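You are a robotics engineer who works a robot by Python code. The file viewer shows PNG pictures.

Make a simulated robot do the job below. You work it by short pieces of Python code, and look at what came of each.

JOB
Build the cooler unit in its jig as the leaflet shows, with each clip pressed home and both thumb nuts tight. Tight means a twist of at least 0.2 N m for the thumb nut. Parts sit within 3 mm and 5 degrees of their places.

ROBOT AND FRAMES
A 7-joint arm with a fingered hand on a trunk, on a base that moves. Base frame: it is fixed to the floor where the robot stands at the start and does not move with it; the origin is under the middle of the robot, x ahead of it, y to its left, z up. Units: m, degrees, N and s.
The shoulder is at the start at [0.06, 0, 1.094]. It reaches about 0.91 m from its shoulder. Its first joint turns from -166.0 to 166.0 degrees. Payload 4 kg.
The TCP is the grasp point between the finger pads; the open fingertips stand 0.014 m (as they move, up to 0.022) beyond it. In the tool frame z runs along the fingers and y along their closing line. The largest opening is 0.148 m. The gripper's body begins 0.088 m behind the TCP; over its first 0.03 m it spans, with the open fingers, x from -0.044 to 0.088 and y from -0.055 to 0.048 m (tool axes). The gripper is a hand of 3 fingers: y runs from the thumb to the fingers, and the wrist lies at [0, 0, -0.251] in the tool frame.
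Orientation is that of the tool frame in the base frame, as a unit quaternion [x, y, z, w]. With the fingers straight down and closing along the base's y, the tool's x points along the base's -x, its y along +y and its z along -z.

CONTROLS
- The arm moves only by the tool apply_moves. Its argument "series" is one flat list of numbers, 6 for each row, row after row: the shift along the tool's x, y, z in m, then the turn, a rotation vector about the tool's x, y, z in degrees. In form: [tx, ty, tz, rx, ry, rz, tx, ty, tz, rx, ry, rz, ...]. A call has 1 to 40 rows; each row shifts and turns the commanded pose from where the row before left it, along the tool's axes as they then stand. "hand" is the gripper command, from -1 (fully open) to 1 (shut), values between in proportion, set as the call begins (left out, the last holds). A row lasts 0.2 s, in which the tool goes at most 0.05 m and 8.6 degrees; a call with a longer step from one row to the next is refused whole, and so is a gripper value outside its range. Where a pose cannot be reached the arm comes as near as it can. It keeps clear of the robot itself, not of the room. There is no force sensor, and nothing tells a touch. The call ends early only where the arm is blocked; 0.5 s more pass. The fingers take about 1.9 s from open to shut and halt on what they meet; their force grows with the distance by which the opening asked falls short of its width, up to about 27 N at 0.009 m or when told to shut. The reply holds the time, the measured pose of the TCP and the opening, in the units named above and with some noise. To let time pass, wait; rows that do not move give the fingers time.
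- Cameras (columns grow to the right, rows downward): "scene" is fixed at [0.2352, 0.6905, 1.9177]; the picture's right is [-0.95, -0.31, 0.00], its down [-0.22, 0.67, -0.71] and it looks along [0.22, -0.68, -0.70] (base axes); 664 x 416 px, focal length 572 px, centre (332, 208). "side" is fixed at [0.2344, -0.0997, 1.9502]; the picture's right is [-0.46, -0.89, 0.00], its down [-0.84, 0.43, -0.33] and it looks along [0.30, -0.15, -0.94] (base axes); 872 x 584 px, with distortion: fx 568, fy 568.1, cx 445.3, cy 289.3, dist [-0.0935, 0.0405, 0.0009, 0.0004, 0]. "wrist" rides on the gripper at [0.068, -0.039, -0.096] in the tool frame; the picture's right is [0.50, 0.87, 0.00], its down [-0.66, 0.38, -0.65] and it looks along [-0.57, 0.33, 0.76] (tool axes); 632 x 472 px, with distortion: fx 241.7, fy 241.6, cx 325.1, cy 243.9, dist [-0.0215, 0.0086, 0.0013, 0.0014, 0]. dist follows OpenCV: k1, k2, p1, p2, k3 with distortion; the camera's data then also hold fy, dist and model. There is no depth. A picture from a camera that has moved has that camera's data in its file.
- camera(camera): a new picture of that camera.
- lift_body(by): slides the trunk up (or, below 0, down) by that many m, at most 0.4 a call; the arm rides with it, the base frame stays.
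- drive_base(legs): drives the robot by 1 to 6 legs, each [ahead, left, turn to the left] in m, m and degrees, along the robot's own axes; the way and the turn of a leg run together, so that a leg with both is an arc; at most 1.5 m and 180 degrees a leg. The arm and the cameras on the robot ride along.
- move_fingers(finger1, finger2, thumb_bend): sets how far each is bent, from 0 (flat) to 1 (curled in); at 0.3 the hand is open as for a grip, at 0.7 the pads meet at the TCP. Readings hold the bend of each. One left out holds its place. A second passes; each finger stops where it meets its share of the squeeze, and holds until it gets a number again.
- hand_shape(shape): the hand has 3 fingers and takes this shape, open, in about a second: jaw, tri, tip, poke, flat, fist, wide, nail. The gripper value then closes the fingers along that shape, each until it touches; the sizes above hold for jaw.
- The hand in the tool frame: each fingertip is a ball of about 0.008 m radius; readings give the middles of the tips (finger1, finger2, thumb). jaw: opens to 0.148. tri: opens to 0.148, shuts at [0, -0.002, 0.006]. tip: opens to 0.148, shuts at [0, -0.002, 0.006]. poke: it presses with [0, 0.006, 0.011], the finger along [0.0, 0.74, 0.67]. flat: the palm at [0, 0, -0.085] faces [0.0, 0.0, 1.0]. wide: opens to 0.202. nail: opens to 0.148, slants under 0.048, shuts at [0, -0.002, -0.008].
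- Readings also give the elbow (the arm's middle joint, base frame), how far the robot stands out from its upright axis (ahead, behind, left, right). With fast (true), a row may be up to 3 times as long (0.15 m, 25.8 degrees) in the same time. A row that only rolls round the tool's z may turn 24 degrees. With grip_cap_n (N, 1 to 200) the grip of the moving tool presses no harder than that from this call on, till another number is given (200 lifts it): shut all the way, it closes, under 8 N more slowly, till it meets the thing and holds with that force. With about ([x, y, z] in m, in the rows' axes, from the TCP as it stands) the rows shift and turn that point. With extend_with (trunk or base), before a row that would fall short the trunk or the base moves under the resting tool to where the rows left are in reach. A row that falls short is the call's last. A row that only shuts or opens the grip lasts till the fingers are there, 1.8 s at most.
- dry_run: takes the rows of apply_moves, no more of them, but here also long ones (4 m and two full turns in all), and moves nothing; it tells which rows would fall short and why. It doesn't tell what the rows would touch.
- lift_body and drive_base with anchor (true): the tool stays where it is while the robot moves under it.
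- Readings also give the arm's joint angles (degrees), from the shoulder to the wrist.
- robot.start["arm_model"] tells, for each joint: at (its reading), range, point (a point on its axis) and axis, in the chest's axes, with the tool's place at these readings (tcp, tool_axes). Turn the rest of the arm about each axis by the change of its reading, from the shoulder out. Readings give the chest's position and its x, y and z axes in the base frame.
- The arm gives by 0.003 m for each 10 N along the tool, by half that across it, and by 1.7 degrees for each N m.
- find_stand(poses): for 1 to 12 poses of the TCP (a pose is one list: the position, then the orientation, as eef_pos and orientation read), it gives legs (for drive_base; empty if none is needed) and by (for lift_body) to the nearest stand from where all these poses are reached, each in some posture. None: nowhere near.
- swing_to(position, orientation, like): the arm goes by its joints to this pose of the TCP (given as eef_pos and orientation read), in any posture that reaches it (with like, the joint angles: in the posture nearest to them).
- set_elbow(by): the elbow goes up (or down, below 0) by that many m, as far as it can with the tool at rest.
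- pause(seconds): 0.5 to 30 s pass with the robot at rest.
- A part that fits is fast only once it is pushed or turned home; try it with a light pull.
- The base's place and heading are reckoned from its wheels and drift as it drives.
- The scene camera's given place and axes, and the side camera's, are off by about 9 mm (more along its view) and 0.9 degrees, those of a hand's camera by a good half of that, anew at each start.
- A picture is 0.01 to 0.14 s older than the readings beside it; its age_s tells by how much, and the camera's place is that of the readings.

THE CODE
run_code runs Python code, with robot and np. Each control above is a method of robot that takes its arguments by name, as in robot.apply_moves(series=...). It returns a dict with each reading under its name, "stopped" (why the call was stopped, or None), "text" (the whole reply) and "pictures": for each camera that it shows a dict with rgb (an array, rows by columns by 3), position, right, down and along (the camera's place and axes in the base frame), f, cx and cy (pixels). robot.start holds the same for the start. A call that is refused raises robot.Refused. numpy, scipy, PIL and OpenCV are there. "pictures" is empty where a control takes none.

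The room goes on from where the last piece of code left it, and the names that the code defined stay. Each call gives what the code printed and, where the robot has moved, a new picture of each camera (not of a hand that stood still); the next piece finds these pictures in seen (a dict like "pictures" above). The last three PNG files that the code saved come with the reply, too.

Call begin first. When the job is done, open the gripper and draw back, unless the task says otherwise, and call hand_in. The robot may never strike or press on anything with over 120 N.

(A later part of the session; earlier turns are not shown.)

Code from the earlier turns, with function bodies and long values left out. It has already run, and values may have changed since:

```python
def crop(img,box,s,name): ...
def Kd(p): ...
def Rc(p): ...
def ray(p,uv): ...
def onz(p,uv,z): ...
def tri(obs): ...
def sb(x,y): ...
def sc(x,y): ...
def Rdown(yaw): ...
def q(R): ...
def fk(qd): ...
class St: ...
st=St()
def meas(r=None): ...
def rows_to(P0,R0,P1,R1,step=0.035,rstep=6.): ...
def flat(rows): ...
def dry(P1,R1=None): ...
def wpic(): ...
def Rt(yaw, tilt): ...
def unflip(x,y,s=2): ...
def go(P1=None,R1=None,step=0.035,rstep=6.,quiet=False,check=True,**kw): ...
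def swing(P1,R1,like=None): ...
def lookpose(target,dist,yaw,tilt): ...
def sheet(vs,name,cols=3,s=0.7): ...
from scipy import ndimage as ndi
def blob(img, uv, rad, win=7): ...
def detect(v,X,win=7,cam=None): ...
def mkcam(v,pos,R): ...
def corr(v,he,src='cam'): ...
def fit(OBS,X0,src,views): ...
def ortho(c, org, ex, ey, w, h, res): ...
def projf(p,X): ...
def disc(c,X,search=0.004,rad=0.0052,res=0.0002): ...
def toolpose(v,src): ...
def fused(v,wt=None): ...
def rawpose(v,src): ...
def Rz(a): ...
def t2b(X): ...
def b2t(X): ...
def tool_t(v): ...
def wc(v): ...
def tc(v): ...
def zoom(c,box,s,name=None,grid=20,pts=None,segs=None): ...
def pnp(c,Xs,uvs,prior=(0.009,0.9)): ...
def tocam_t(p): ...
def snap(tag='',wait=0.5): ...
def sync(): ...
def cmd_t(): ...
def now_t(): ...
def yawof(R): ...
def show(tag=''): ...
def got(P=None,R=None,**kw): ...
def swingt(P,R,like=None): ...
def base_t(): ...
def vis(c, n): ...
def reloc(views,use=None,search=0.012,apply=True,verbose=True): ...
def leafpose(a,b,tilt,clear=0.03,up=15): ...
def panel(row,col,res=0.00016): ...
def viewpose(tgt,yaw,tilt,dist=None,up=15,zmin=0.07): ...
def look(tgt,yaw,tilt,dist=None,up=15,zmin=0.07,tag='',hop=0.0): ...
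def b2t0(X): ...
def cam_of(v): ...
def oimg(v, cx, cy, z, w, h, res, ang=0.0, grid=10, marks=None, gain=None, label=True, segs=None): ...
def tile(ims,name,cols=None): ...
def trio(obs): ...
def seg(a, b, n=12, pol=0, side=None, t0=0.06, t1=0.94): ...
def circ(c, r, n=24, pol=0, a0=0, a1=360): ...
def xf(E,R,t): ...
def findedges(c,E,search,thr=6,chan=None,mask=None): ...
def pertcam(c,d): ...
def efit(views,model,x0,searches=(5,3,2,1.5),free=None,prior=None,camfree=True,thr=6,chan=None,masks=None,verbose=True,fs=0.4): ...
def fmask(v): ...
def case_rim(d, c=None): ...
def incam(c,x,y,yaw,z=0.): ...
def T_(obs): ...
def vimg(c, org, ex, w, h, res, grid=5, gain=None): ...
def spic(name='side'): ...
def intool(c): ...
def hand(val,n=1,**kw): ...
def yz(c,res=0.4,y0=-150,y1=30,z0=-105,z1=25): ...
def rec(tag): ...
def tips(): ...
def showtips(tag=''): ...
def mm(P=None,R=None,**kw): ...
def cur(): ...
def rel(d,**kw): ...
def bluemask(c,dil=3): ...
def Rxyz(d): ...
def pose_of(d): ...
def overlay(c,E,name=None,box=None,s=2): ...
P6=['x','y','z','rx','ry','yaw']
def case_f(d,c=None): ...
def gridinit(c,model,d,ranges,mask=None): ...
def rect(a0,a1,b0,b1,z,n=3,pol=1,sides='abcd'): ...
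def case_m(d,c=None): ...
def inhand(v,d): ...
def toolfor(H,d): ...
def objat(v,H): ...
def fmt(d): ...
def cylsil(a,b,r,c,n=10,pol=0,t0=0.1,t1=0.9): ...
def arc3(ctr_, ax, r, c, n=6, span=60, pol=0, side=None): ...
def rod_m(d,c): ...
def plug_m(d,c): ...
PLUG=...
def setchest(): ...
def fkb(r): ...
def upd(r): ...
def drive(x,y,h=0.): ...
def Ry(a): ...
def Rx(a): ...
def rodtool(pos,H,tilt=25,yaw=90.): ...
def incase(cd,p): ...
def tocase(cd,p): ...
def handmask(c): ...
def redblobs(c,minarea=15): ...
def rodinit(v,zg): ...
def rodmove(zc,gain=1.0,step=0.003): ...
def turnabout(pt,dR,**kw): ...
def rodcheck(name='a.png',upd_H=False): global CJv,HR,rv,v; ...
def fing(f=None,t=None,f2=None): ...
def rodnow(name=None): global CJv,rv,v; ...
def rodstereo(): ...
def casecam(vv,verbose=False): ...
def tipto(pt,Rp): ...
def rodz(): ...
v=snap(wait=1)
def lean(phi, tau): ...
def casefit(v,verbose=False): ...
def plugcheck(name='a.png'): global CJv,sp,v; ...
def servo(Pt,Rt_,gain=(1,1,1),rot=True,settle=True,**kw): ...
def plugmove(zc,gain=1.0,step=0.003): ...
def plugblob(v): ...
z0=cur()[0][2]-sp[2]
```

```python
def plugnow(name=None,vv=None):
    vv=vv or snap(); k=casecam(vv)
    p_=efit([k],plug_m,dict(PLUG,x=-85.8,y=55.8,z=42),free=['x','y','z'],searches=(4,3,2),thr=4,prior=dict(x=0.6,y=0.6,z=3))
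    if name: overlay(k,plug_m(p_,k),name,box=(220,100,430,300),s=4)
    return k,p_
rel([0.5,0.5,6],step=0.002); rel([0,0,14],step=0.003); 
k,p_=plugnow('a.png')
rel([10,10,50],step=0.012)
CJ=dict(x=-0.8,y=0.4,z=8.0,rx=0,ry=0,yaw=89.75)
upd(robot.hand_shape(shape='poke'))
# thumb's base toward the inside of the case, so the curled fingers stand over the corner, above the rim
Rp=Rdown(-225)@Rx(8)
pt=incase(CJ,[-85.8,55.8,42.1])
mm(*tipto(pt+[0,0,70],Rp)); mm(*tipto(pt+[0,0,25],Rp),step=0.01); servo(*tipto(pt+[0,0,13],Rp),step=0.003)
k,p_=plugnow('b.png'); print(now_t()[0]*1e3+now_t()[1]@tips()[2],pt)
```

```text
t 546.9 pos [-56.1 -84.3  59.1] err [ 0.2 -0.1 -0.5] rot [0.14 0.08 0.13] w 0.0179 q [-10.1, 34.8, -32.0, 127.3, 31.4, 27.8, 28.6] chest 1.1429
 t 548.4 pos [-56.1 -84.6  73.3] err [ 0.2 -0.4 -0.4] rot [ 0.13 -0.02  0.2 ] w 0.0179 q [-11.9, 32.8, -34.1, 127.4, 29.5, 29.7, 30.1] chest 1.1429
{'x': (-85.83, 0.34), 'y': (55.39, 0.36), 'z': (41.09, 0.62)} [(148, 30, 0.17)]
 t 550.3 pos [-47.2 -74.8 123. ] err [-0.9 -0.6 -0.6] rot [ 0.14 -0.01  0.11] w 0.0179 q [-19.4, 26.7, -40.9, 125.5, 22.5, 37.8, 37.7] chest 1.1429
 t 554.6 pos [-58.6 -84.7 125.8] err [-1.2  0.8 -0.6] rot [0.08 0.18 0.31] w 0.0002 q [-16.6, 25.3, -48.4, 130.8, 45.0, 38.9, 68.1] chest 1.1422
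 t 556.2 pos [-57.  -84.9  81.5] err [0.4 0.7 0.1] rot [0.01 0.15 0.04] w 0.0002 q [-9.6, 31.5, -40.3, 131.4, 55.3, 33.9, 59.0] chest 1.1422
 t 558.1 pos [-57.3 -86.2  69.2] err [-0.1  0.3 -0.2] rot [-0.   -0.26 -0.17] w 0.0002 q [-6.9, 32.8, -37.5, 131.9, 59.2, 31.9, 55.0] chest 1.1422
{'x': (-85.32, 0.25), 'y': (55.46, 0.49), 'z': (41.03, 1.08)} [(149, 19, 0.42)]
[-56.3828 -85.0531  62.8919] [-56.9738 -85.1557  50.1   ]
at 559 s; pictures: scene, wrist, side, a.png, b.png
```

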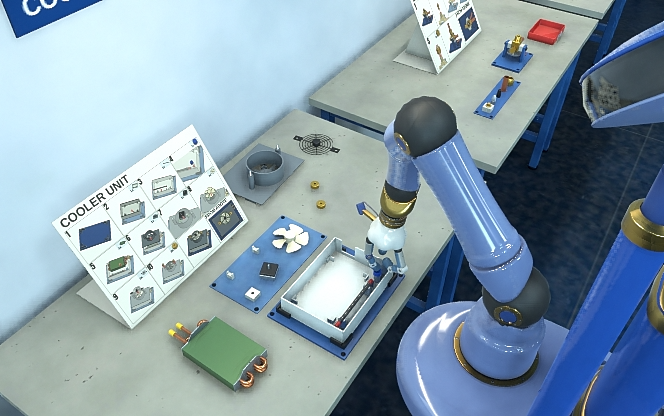

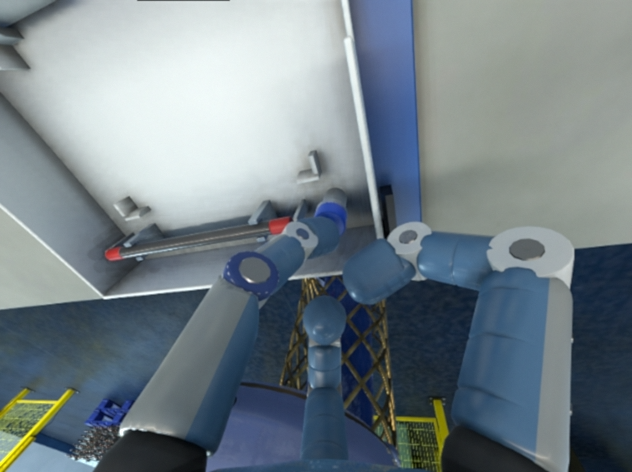

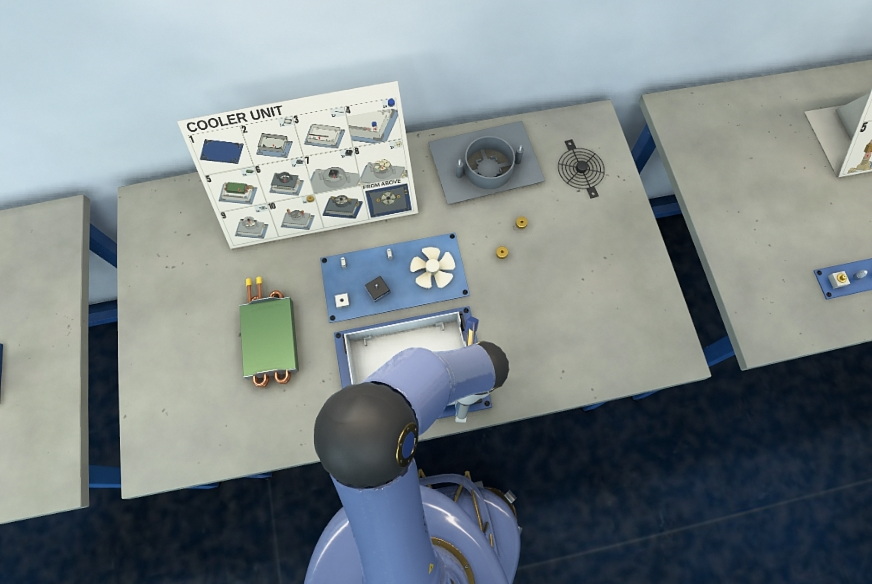

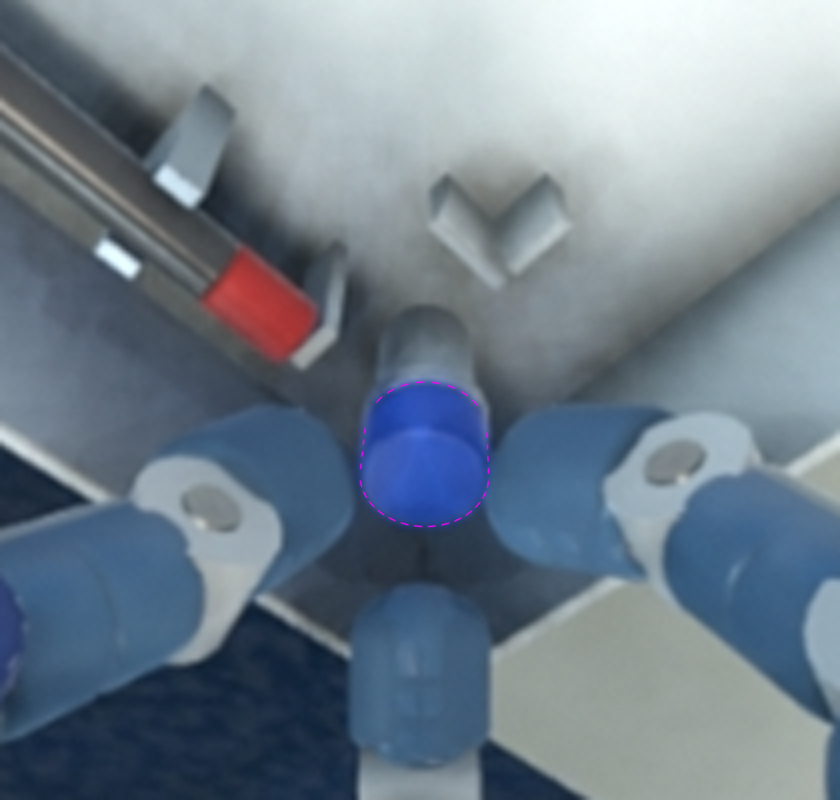

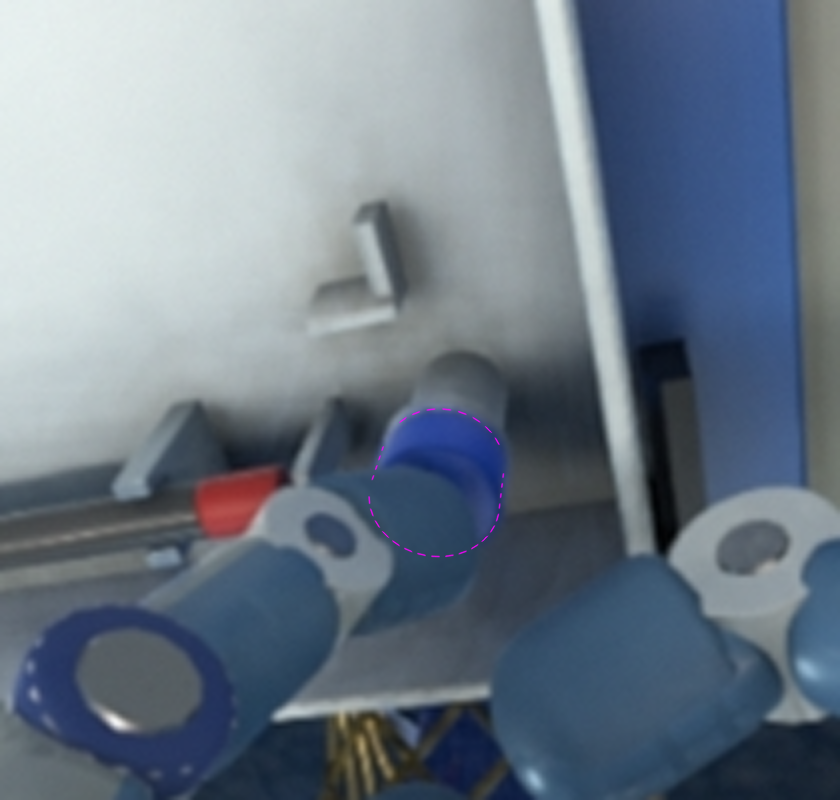

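```python
def tipw(i=2): p,R=now_t(); return np.round(p*1e3+R@tips()[i],1)
rel([-1.5,-1.2,-3],step=0.002); print(tipw())
for dz in (3,3,3,2):
    rel([0,0,-dz],step=0.0015); upd(robot.pause(seconds=0.5)); print('  tip',tipw(),tips()[2])
rel([0,0,14],step=0.003); rel([15,15,50],step=0.012)
upd(robot.hand_shape(shape='jaw'))
va=look([-0.057,-0.085,0.04],-165,5,dist=0.10,up=15,zmin=0.07); k,p_=plugnow('a.png',va)
vb=look([-0.057,-0.085,0.04],-60,-25,dist=0.12,up=15,zmin=0.07,hop=0.02); k2,p_=plugnow('b.png',vb)
p_=efit([k,k2],plug_m,dict(PLUG,x=-85.8,y=55.8,z=42),free=['x','y','z'],searches=(4,3,2),thr=4,camfree=False)
```

```text
t 559.5 pos [-59.1 -86.8  66. ] err [-0.4  0.9 -0.4] rot [ 0.02 -0.24  0.01] w 0.0002 q [-6.3, 33.1, -37.0, 132.1, 59.9, 31.6, 53.9] chest 1.1422
[-58.3 -86.   59.6]
 t 560.0 pos [-57.7 -87.9  64.9] err [ 0.9 -0.2  1.5] rot [-0.02 -0.37 -0.05] w 0.0002 q [-5.9, 33.4, -36.6, 131.9, 60.4, 31.4, 53.5] chest 1.1423
  tip [-57.5 -87.5  59.5] [0.4 0.8 5.6]
 t 561.2 pos [-57.1 -87.8  64.5] err [ 1.6 -0.1  4.1] rot [ 0.04 -0.48 -0.04] w 0.0002 q [-5.7, 33.5, -36.4, 131.8, 60.6, 31.4, 53.3] chest 1.1424
  tip [-57.4 -88.7  60.3] [0.5 0.9 4.6]
 t 562.5 pos [-57.4 -87.3  64.4] err [1.3 0.4 7. ] rot [ 0.05 -0.56 -0.05] w 0.0002 q [-5.6, 33.4, -36.2, 132.0, 60.8, 31.2, 53.1] chest 1.1423
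  tip [-57.4 -88.4  59.8] [0.5 0.9 4.6]
 t 563.7 pos [-56.9 -88.4  64.5] err [ 1.8 -0.7  9.1] rot [ 0.04 -0.62 -0.09] w 0.0002 q [-5.4, 33.5, -36.2, 131.8, 60.8, 31.3, 53.0] chest 1.1428
  tip [-56.7 -88.5  58.7] [0.4 0.8 6. ]
 t 565.7 pos [-58.5 -88.   69.5] err [ 0.1 -0.3  0.1] rot [-0.01 -0.27 -0.07] w 0.0002 q [-6.6, 32.6, -37.5, 132.0, 58.9, 31.9, 54.8] chest 1.1428
 t 567.1 pos [-44.4 -72.6 119.1] err [-0.7  0.1 -0.3] rot [-0.07 -0.35 -0.08] w 0.0002 q [-18.2, 27.0, -47.3, 130.2, 48.3, 37.8, 68.4] chest 1.1432
view 150  tcp [-0.064 -0.092  0.09 ] q [-14.6, 30.8, -38.2, 128.0, 27.1, 32.1, 30.8] chest 1.1432
{'x': (-85.9, 0.31), 'y': (55.51, 0.34), 'z': (41.76, 0.71)} [(150, 30, 0.09)]
view 151  tcp [-0.029 -0.101  0.118] q [12.5, 40.2, -13.9, 98.3, 11.3, 67.9, -62.4] chest 1.1431
{'x': (-85.78, 0.23), 'y': (56.02, 0.15), 'z': (42.0, 2.65)} [(151, 30, 0.65)]
{'x': (-85.96, 0.18), 'y': (55.94, 0.16), 'z': (41.4, 0.39)} [(150, 30, 0.21), (151, 30, 0.87)]
at 577 s; pictures: scene, wrist, side, a.png, b.png
```

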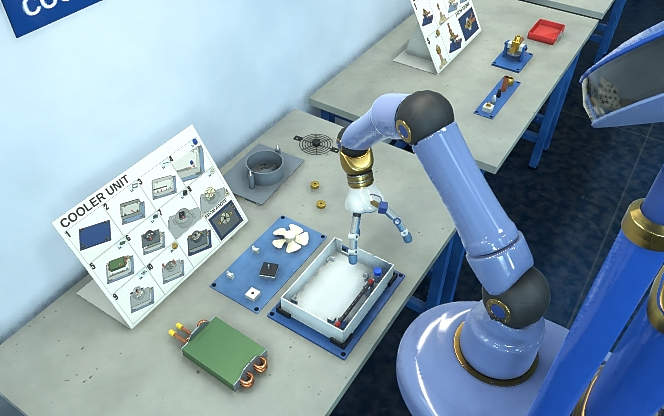

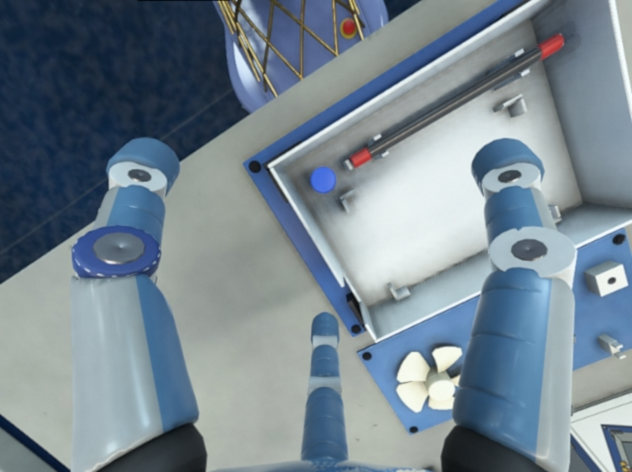

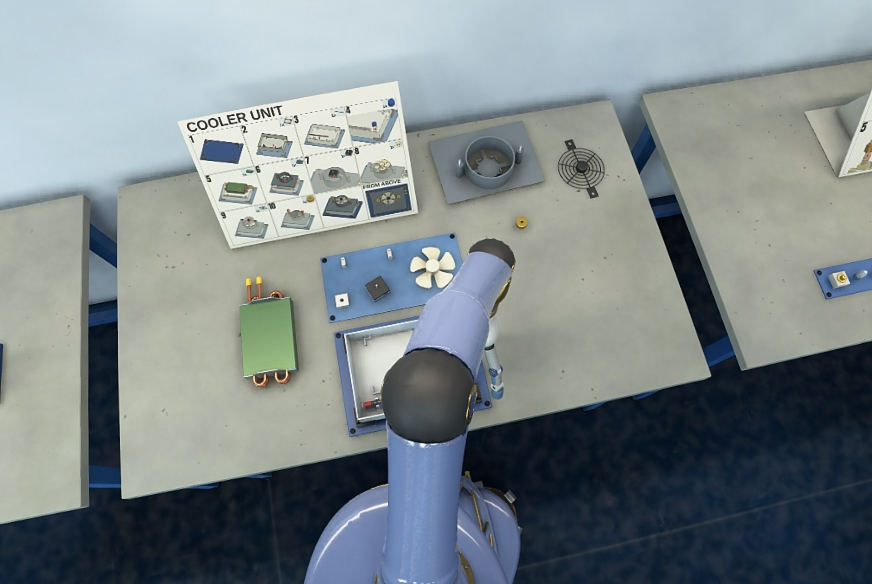

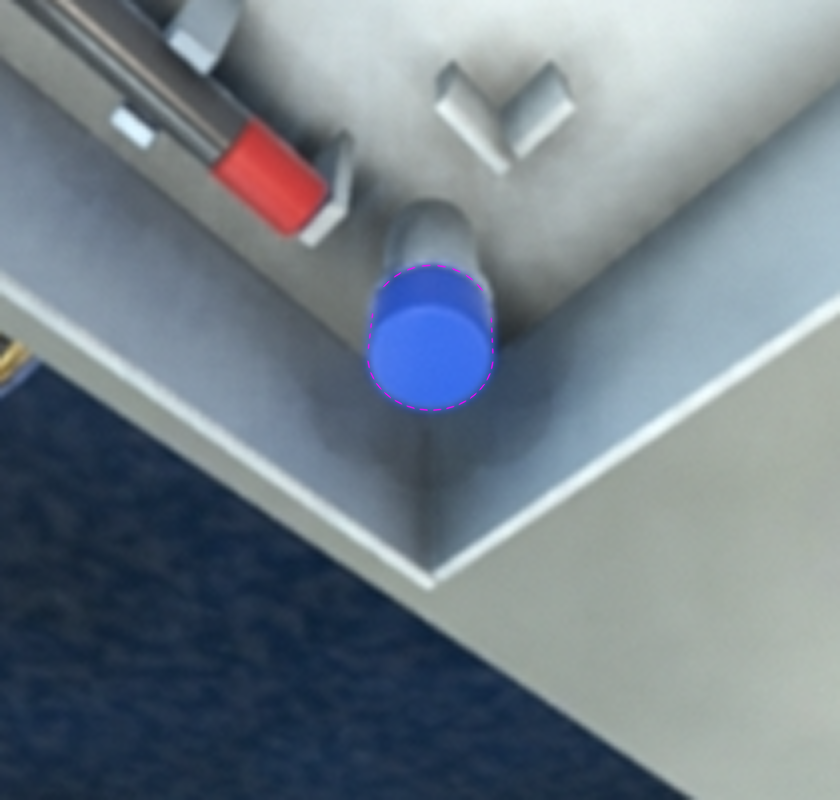

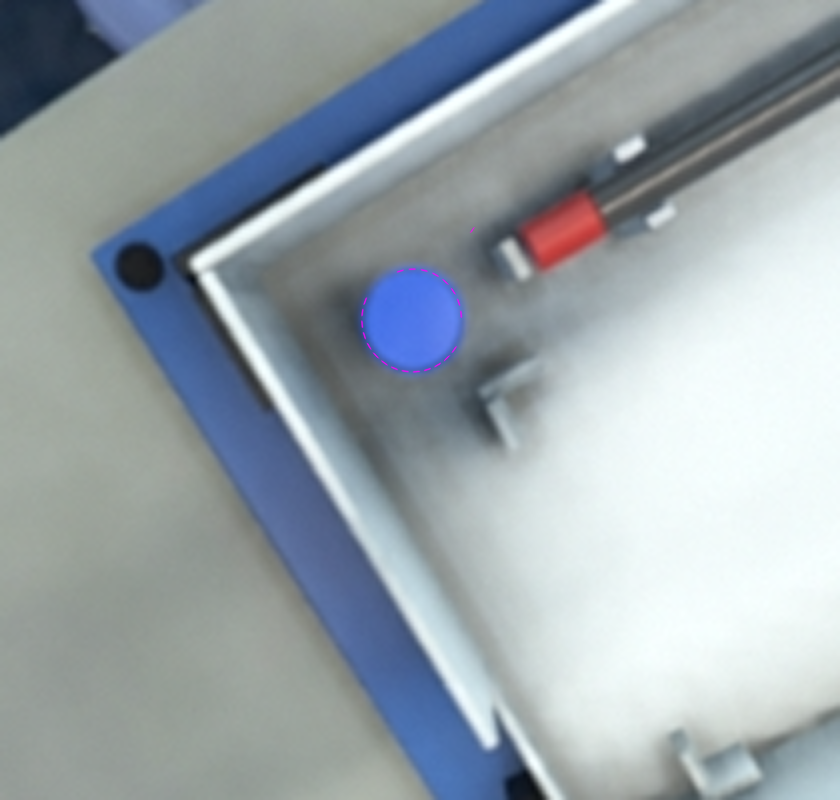

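```python
def coil_m(d,c):
    R,t=pose_of(d); o=R.T@(c['position']*1e3-t)
    L,Wd,h=d.get('L',152)/2,d.get('W',104)/2,d.get('h',27); ht=d.get('ht',39); tw=d.get('tw',22); E=[]
    for s in(1,-1):
        if s*o[1]<Wd: E.append(seg((-L,s*Wd,h),(L,s*Wd,h),16))
        else: E+= [seg((-L,s*Wd,h),(L,s*Wd,h),16),seg((-L,s*Wd,0.),(L,s*Wd,0.),16)]
    for s in(1,-1):
        for pol,l in((1,L),(-1,L-d.get('tp',1.5))):
            E+=[seg((s*l,-tw,ht),(s*l,tw,ht),8,pol,(-s,0,0),.1,.9)]
            for u in(1,-1): E+=[seg((s*l,u*(tw+14),h+.3),(s*l,u*Wd,h+.3),4,pol,(-s,0,0),.2,.85)]
    return xf(np.vstack(E),R,t)
CO0=dict(x=123,y=274,z=0,yaw=-1.8,L=151,W=103,h=27,ht=39,tw=22,tp=1.5)
COIL=efit([36,38,39,40,37],coil_m,CO0,free=['x','y','yaw','L','W','h','ht'],searches=(8,5,3,2),thr=4)
KO={c['id']:incam(c,COIL['x'],COIL['y'],COIL['yaw']) for c in efit.cams}
tile([overlay(i,coil_m(COIL,wc(i)),box=(180,20,490,320),s=2.2) for i in (36,39,40,37)],'a.png',2)
tile([vimg(KO[37],(-COIL['L']/2,0,22),(0,-1,0),130,60,0.12,grid=10),vimg(KO[39],(0,COIL['W']/2,22),(-1,0,0),260,60,0.24,grid=10)],'b.png',1)
tile([oimg(KO[i],25,0,20,130,270,0.35,grid=10) for i in (36,40,39)],'c.png')
```

```text
{'x': (120.63, 0.26), 'y': (275.19, 0.26), 'yaw': (-1.9, 0.06), 'L': (153.18, 0.27), 'W': (104.62, 0.22), 'h': (26.81, 0.34), 'ht': (42.45, 0.34)} [(36, 96, 0.23), (38, 112, 0.27), (39, 106, 0.21), (40, 90, 0.29), (37, 87, 0.26)]
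at 577 s; pictures: a.png, b.png, c.png
```

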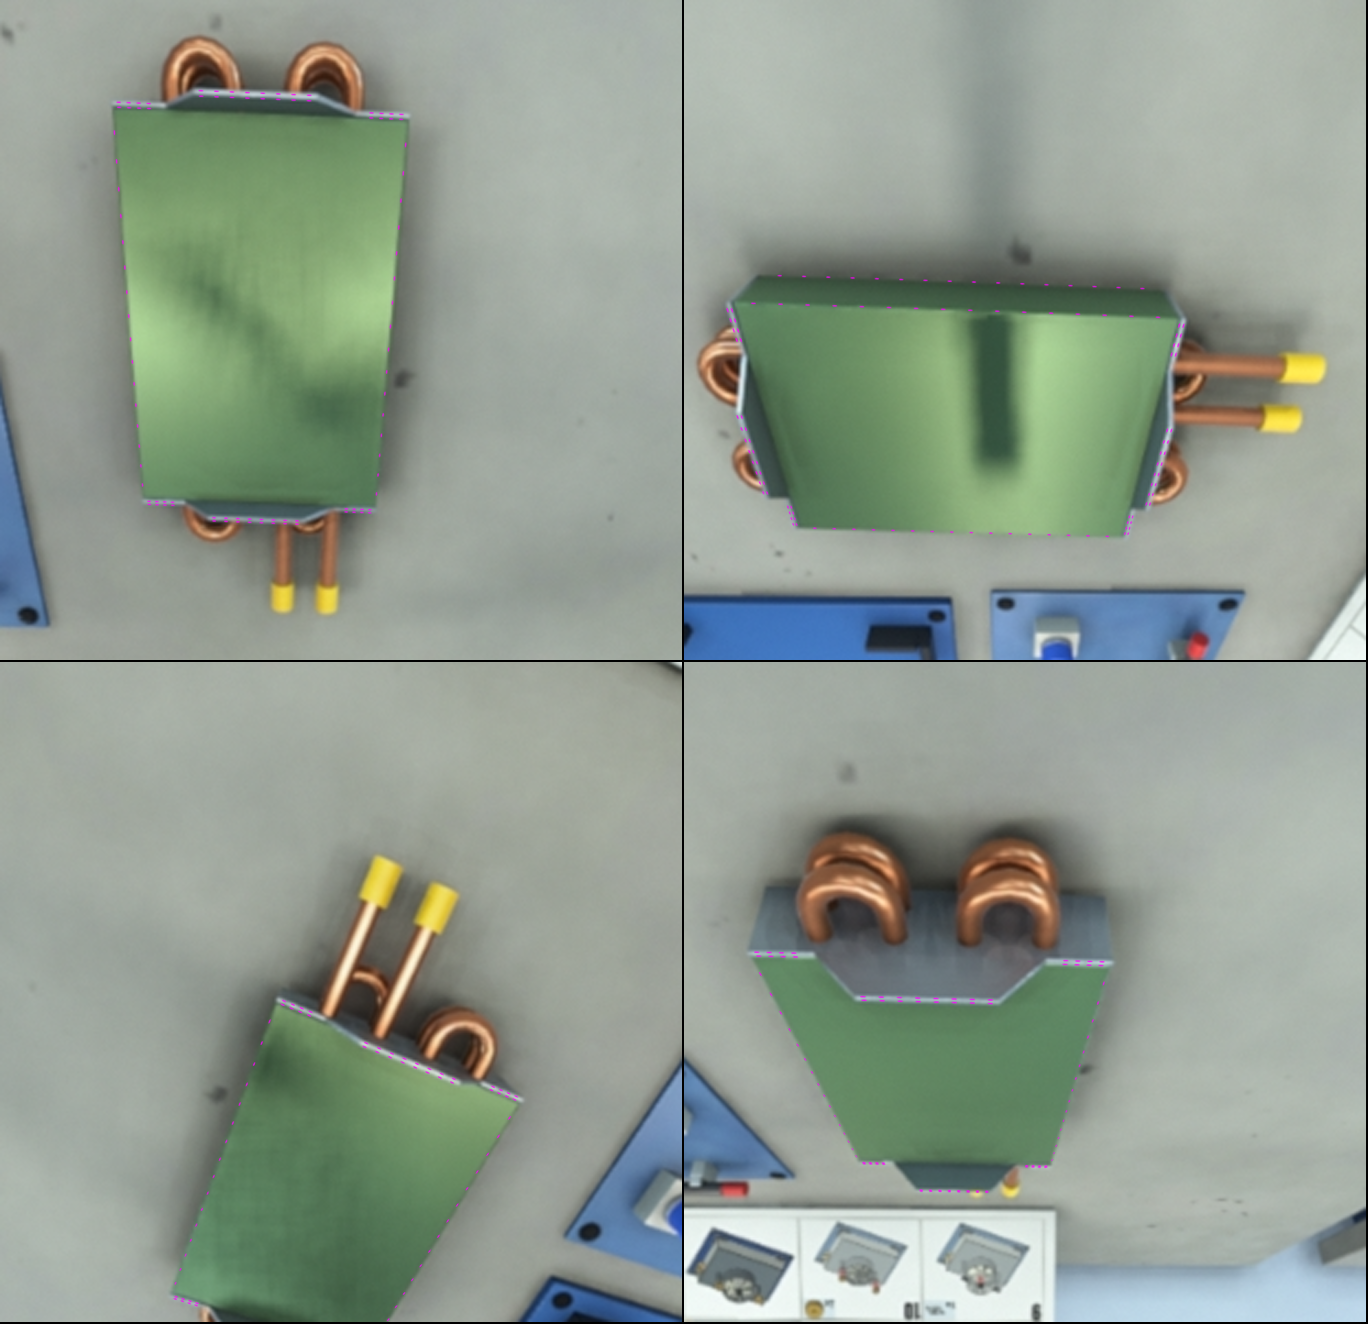

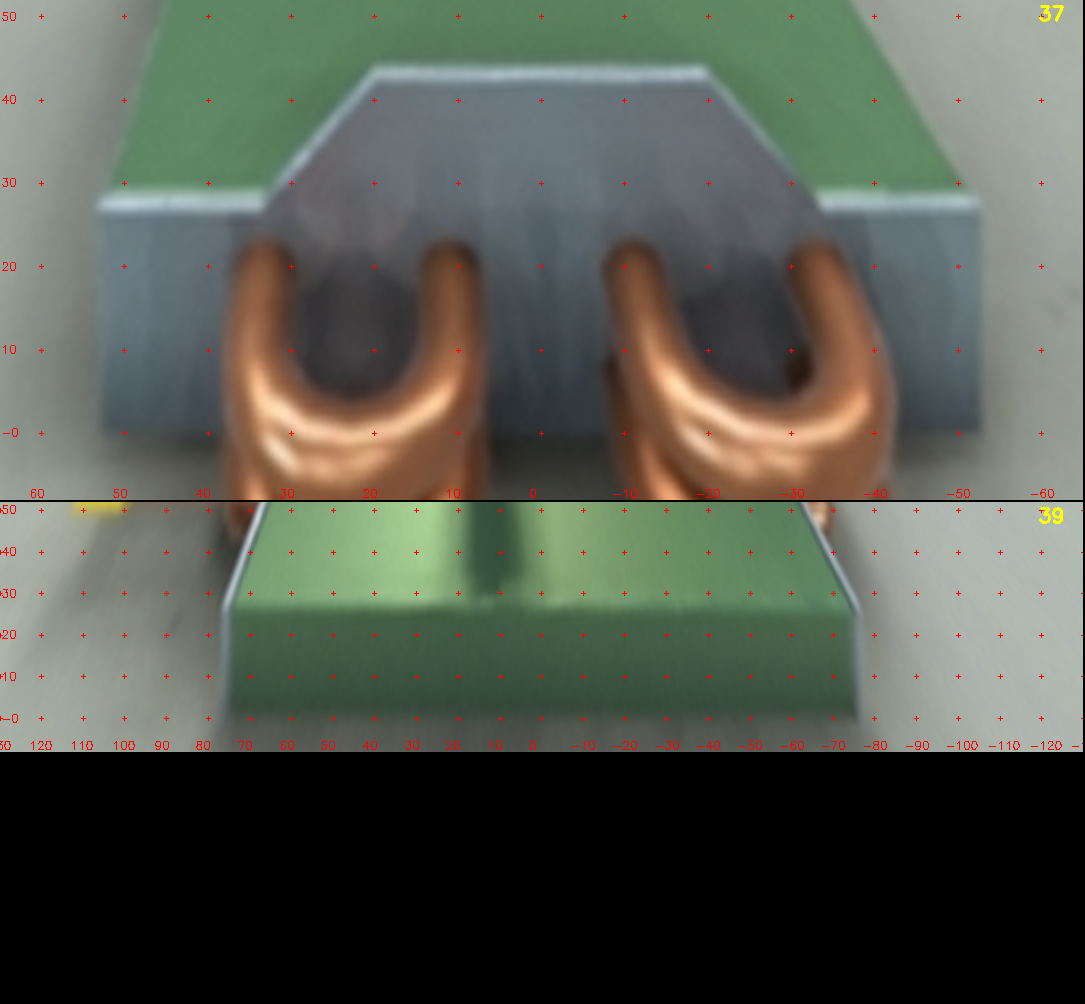

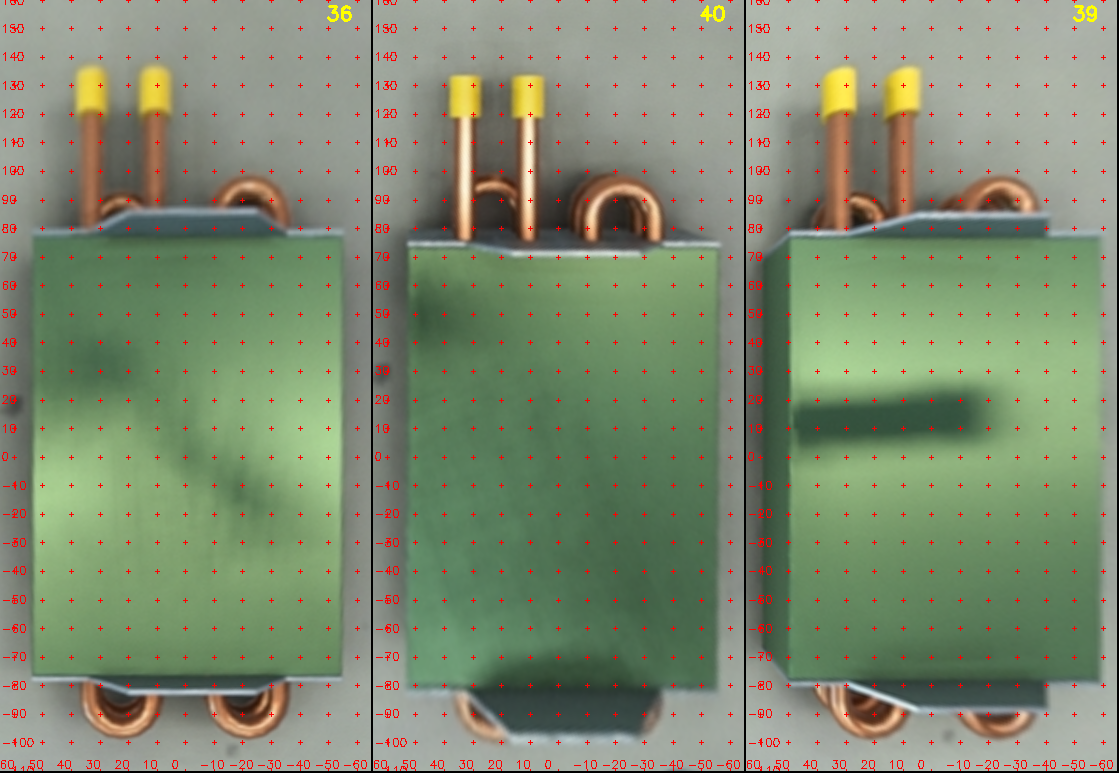

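```python
mm([40,100,180],Rdown(-20))
upd(robot.hand_shape(shape='wide')); hand(-1.0,grip_cap_n=200); showtips()
Rg=Rdown(COIL['yaw']); Pg=incase(COIL,[0,-47,31.5])
mm(Pg+[0,0,110],Rg); mm(Pg+[0,0,45],step=0.015)
v=snap(); c2=efit([v['id']],coil_m,dict(COIL),free=['x','y','yaw'],searches=(5,3,2),thr=4,masks=[bluemask(v)])
Rg=Rdown(c2['yaw']); Pg=incase(c2,[0,-47,31.5])
servo(Pg,Rg,step=0.005)
v=snap(); c2=efit([v['id']],coil_m,dict(c2),free=['x','y','z','yaw'],searches=(5,3,2),thr=4,masks=[bluemask(v)]); print(inhand(v,c2))
overlay(v['id'],coil_m(c2,wc(v)),'a.png',s=1.6);
```

```text
t 579.1 pos [ 41.  102.  180.8] err [1.  2.  0.8] rot [0.01 0.1  0.1 ] w 0.1477 q [-9.9, 22.6, -1.5, 109.2, 0.8, 48.3, -62.7] chest 1.1431
 w 0.2014 r [110.4 109.1 109.4] tips [[95.9, 54.7, -12.3], [-94.3, 54.8, -12.1], [0.1, -109.4, -13.0]]
 t 581.8 pos [120.  230.1 141.7] err [1.  1.9 0.2] rot [-0.06  0.16  0.31] w 0.2018 q [-19.6, 42.0, 2.3, 83.1, -1.9, 55.1, -66.6] chest 1.1433
 t 583.1 pos [118.3 229.2  75.5] err [-0.8  1.  -1. ] rot [0.05 0.16 0.32] w 0.2018 q [-19.4, 48.1, 2.5, 85.0, -2.4, 47.1, -66.3] chest 1.1433
{'x': (119.36, 0.06), 'y': (274.33, 0.1), 'yaw': (-1.92, 0.08)} [(152, 106, 0.24)]
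 t 586.4 pos [118.8 228.4  30.9] err [ 0.5  2.1 -0.8] rot [0.08 0.31 0.12] w 0.2018 q [-19.4, 53.1, 2.4, 84.5, -2.7, 42.6, -65.6] chest 1.1433
{'x': (119.84, 0.05), 'y': (274.29, 0.1), 'z': (-0.21, 0.12), 'yaw': (-1.93, 0.08)} [(153, 99, 0.24)]
(array([[-1.    ,  0.0036,  0.0017],
       [ 0.0036,  1.    ,  0.0006],
       [-0.0017,  0.0006, -1.    ]]), array([ 0.5867, 45.465 , 31.4396]))
at 587 s; pictures: scene, wrist, side, a.png
```

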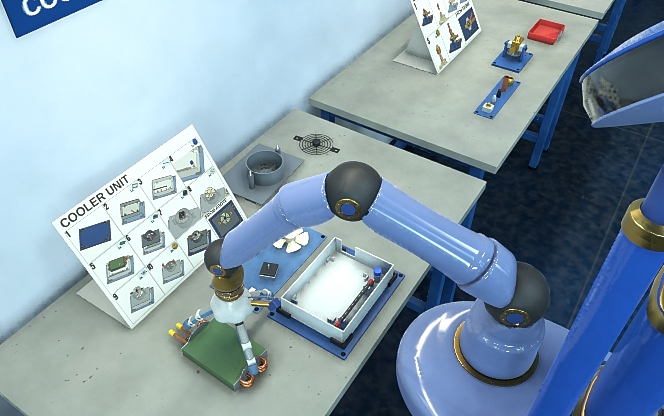

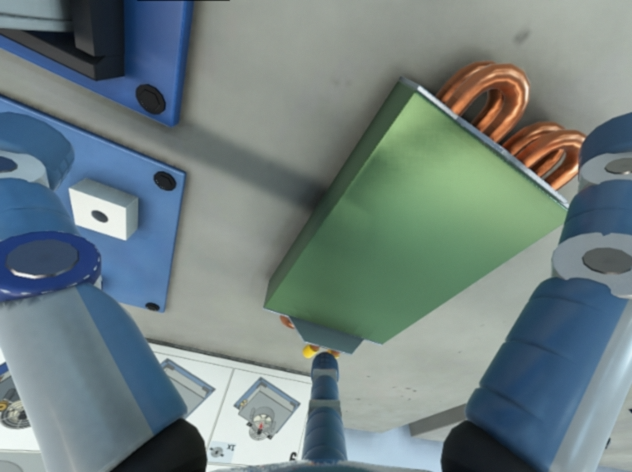

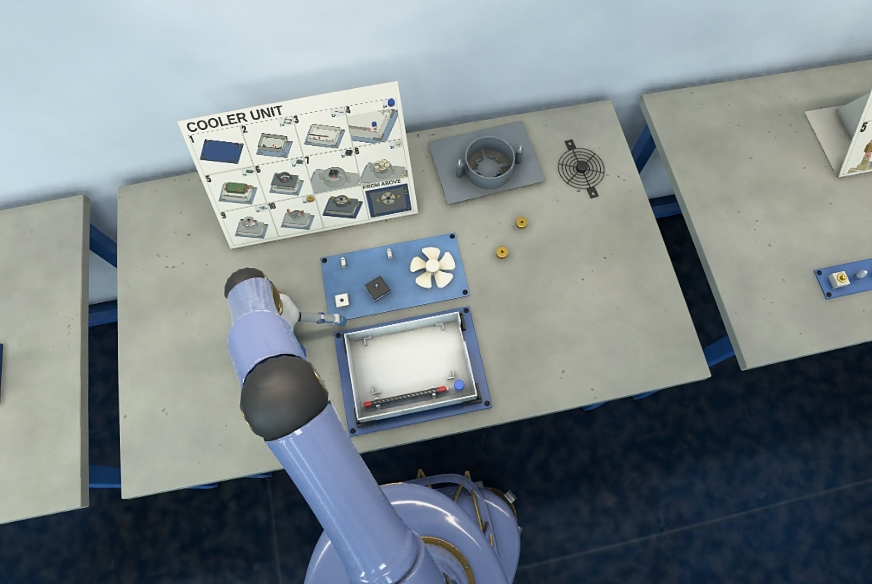

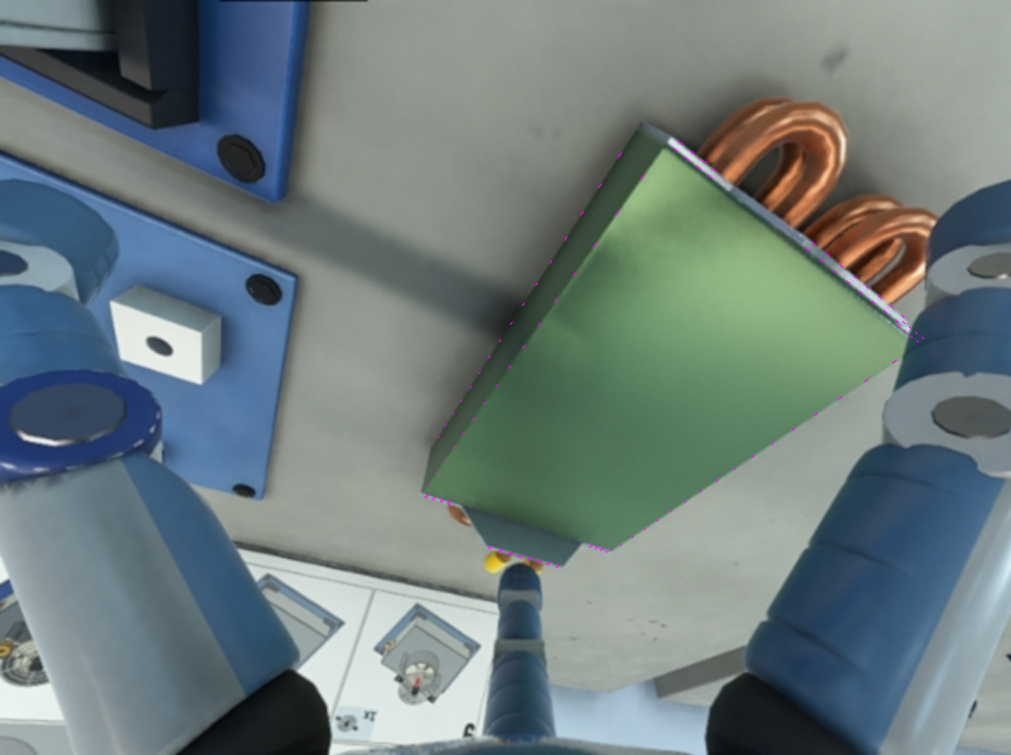

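```python
rel([0,-1.5,0],step=0.002)
fing(0.14); fing(0.35); upd(robot.pause(seconds=0.5)); showtips(); show()
def coilfit(v,d,srch=(6,4,2)): return efit([v['id']],coil_m,dict(d),free=P6,searches=srch,thr=4,masks=[bluemask(v)])
v0=snap(); c2=coilfit(v0,dict(c2,rx=0,ry=0)); HC=inhand(v0,c2)
rel([0,0,10],step=0.002)
for i in range(3):
    v=snap(wait=1); showtips(); c3=coilfit(v,dict(COIL,**objat(v,HC)),(10,6,4,2))
overlay(v['id'],coil_m(c3,wc(v)),'a.png',s=1.6);
```

```text
t 587.4 pos [119.3 226.9  30.9] err [ 1.   2.1 -0.8] rot [0.15 0.21 0.12] w 0.2018 q [-19.2, 53.0, 2.4, 84.7, -2.7, 42.4, -65.8] chest 1.1433
 w 0.1662 r [ 99.9 101.5 108.3] tips [[86.8, 49.4, -3.0], [-88.2, 50.2, -4.9], [-0.2, -108.3, -14.0]]
 w 0.1614 r [ 95.5  96.7 108.3] tips [[84.1, 45.2, -0.9], [-85.1, 46.0, -2.4], [-0.2, -108.3, -14.0]]
 w 0.1613 r [ 95.5  96.7 108.3] tips [[84.1, 45.2, -0.9], [-85.1, 46.0, -2.4], [-0.2, -108.3, -14.0]]
 t 590.1 pos [117.9 227.6  32.1] err [-0.3  2.8  0.4] rot [0.41 0.28 0.18] w 0.1613 q [-19.0, 52.8, 2.7, 85.0, -2.6, 42.3, -66.0] chest 1.1433
{'x': (119.94, 0.15), 'y': (271.26, 0.17), 'z': (-0.44, 0.24), 'rx': (-0.19, 0.16), 'ry': (0.23, 0.19), 'yaw': (-1.74, 0.11)} [(154, 77, 0.17)]
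 t 592.0 pos [117.7 226.4  41.8] err [-0.5  1.6  0.1] rot [-0.09  0.25  0.13] w 0.1607 q [-19.3, 51.6, 2.4, 85.2, -2.9, 43.4, -65.6] chest 1.1433
 w 0.1607 r [ 94.9  96.  109.4] tips [[84.2, 43.8, -1.0], [-85.0, 44.7, -1.6], [-0.4, -109.4, -14.2]]
{'x': (120.13, 0.15), 'y': (267.43, 0.17), 'z': (7.59, 0.24), 'rx': (-2.57, 0.16), 'ry': (0.2, 0.19), 'yaw': (-1.68, 0.11)} [(155, 74, 0.11)]
 w 0.1607 r [ 94.9  96.  109.4] tips [[84.2, 43.8, -1.0], [-85.0, 44.7, -1.6], [-0.4, -109.4, -14.2]]
{'x': (120.13, 0.15), 'y': (267.4, 0.17), 'z': (7.58, 0.24), 'rx': (-2.6, 0.16), 'ry': (0.2, 0.19), 'yaw': (-1.67, 0.11)} [(156, 75, 0.11)]
 w 0.1607 r [ 94.9  96.  109.4] tips [[84.2, 43.8, -1.0], [-85.0, 44.7, -1.6], [-0.4, -109.4, -14.2]]
{'x': (120.12, 0.15), 'y': (267.39, 0.16), 'z': (7.59, 0.24), 'rx': (-2.61, 0.16), 'ry': (0.21, 0.19), 'yaw': (-1.67, 0.11)} [(157, 76, 0.15)]
at 595 s; pictures: scene, wrist, side, a.png
```

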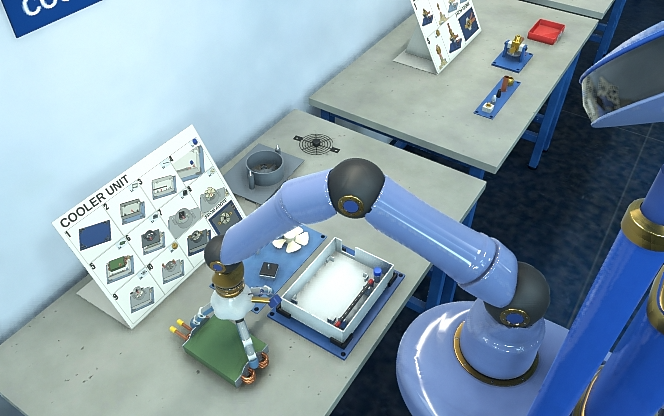

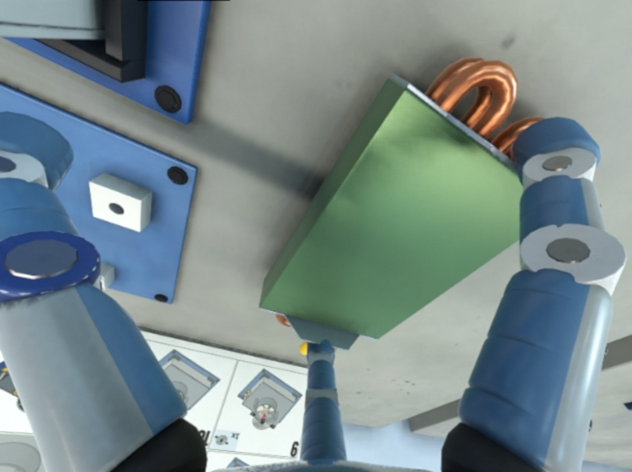

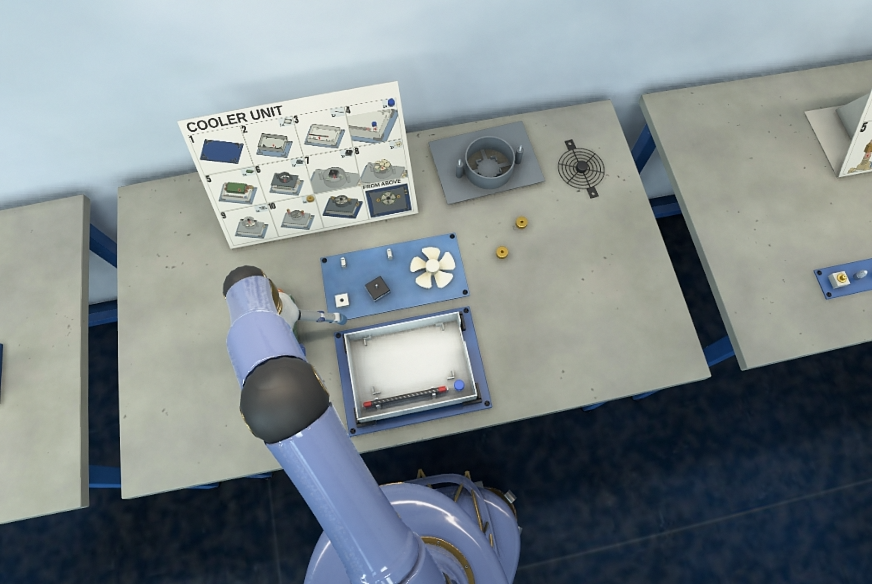

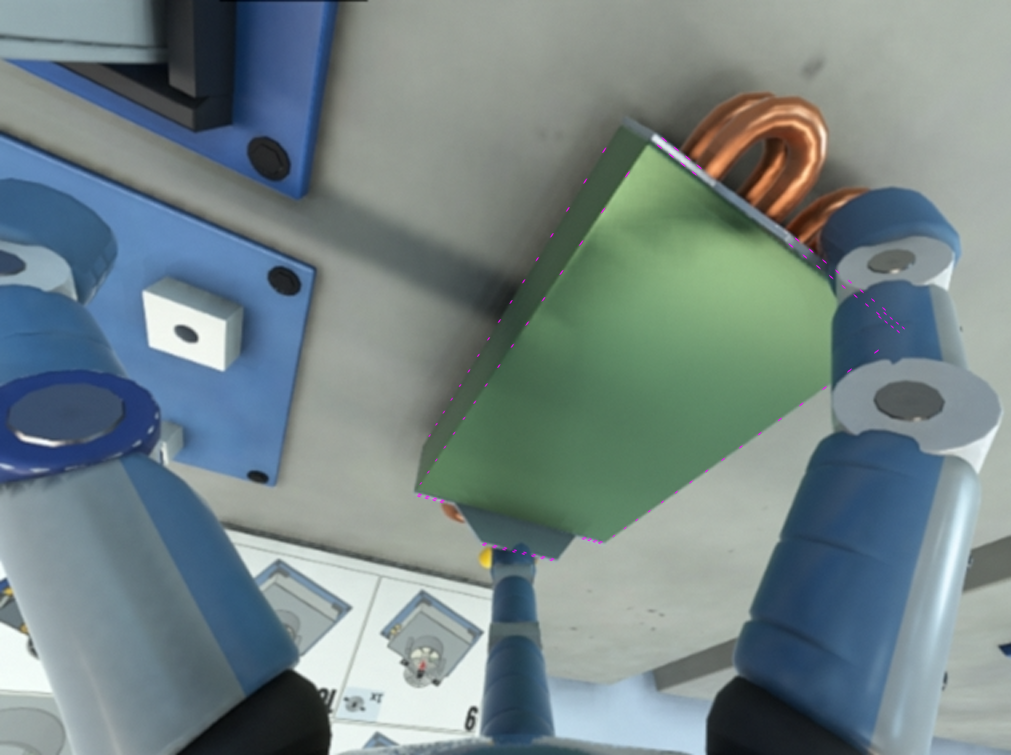

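```python
HC=inhand(v,c3)
mm(*toolfor(HC,dict(x=120,y=268,z=20,yaw=-1.7)),step=0.003,rstep=0.7)
v=snap(wait=1); c3=coilfit(v,dict(COIL,**objat(v,HC))); showtips(); print(inhand(v,c3)[1]-HC[1])
HC=inhand(v,c3)
if abs(c3['rx'])<1.5:
    mm(*toolfor(HC,dict(x=120,y=268,z=78,yaw=-1.7)),step=0.007)
    tg=incase(CJ,[0,-22,3]); print(tg)
    mm(*toolfor(HC,dict(x=tg[0],y=tg[1],z=76,yaw=CJ['yaw']-180)),step=0.01,rstep=3)
    v=snap(wait=1); c3=coilfit(v,dict(COIL,**objat(v,HC))); showtips(); print(inhand(v,c3)[1]-HC[1])
    overlay(v['id'],np.vstack([coil_m(c3,wc(v)),case_m(CJ)]),'a.png',s=1.6);
```

```text
t 596.3 pos [117.9 227.4  51.5] err [-0.1  1.8 -0.3] rot [0.08 0.12 0.12] w 0.1606 q [-16.9, 50.1, 4.4, 86.5, -1.5, 42.6, -67.8] chest 1.1433
{'x': (119.57, 0.16), 'y': (269.41, 0.2), 'z': (19.54, 0.25), 'rx': (-0.33, 0.17), 'ry': (0.13, 0.19), 'yaw': (-1.6, 0.12)} [(158, 69, 0.18)]
 w 0.1606 r [ 94.9  96.  109.4] tips [[84.2, 43.8, -1.0], [-85.0, 44.7, -1.6], [-0.4, -109.4, -13.7]]
[-0.0541 -0.3303  0.1497]
 t 599.5 pos [118.  227.6 109. ] err [ 0.1  2.  -0.6] rot [0.09 0.01 0.06] w 0.1606 q [-16.1, 43.8, 5.3, 86.6, -1.2, 48.6, -67.8] chest 1.1433
[21.1998  0.304  11.    ]
 t 605.8 pos [-21.3   2.8 107.8] err [-0.1  1.4  0.2] rot [ 0.08  0.29 -0.1 ] w 0.16 q [-11.2, 23.1, -19.0, 128.3, 16.3, 28.1, -20.3] chest 1.1428
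{'x': (21.0, 0.19), 'y': (2.01, 0.19), 'z': (74.63, 0.33), 'rx': (-0.19, 0.17), 'ry': (-0.1, 0.26), 'yaw': (-90.11, 0.13)} [(159, 79, 0.26)]
 w 0.16 r [ 94.9  96.  109.5] tips [[84.2, 43.8, -1.0], [-85.0, 44.7, -1.6], [-0.3, -109.5, -14.2]]
[ 0.0618 -0.5784  1.2741]
at 607 s; pictures: scene, wrist, side, a.png
```

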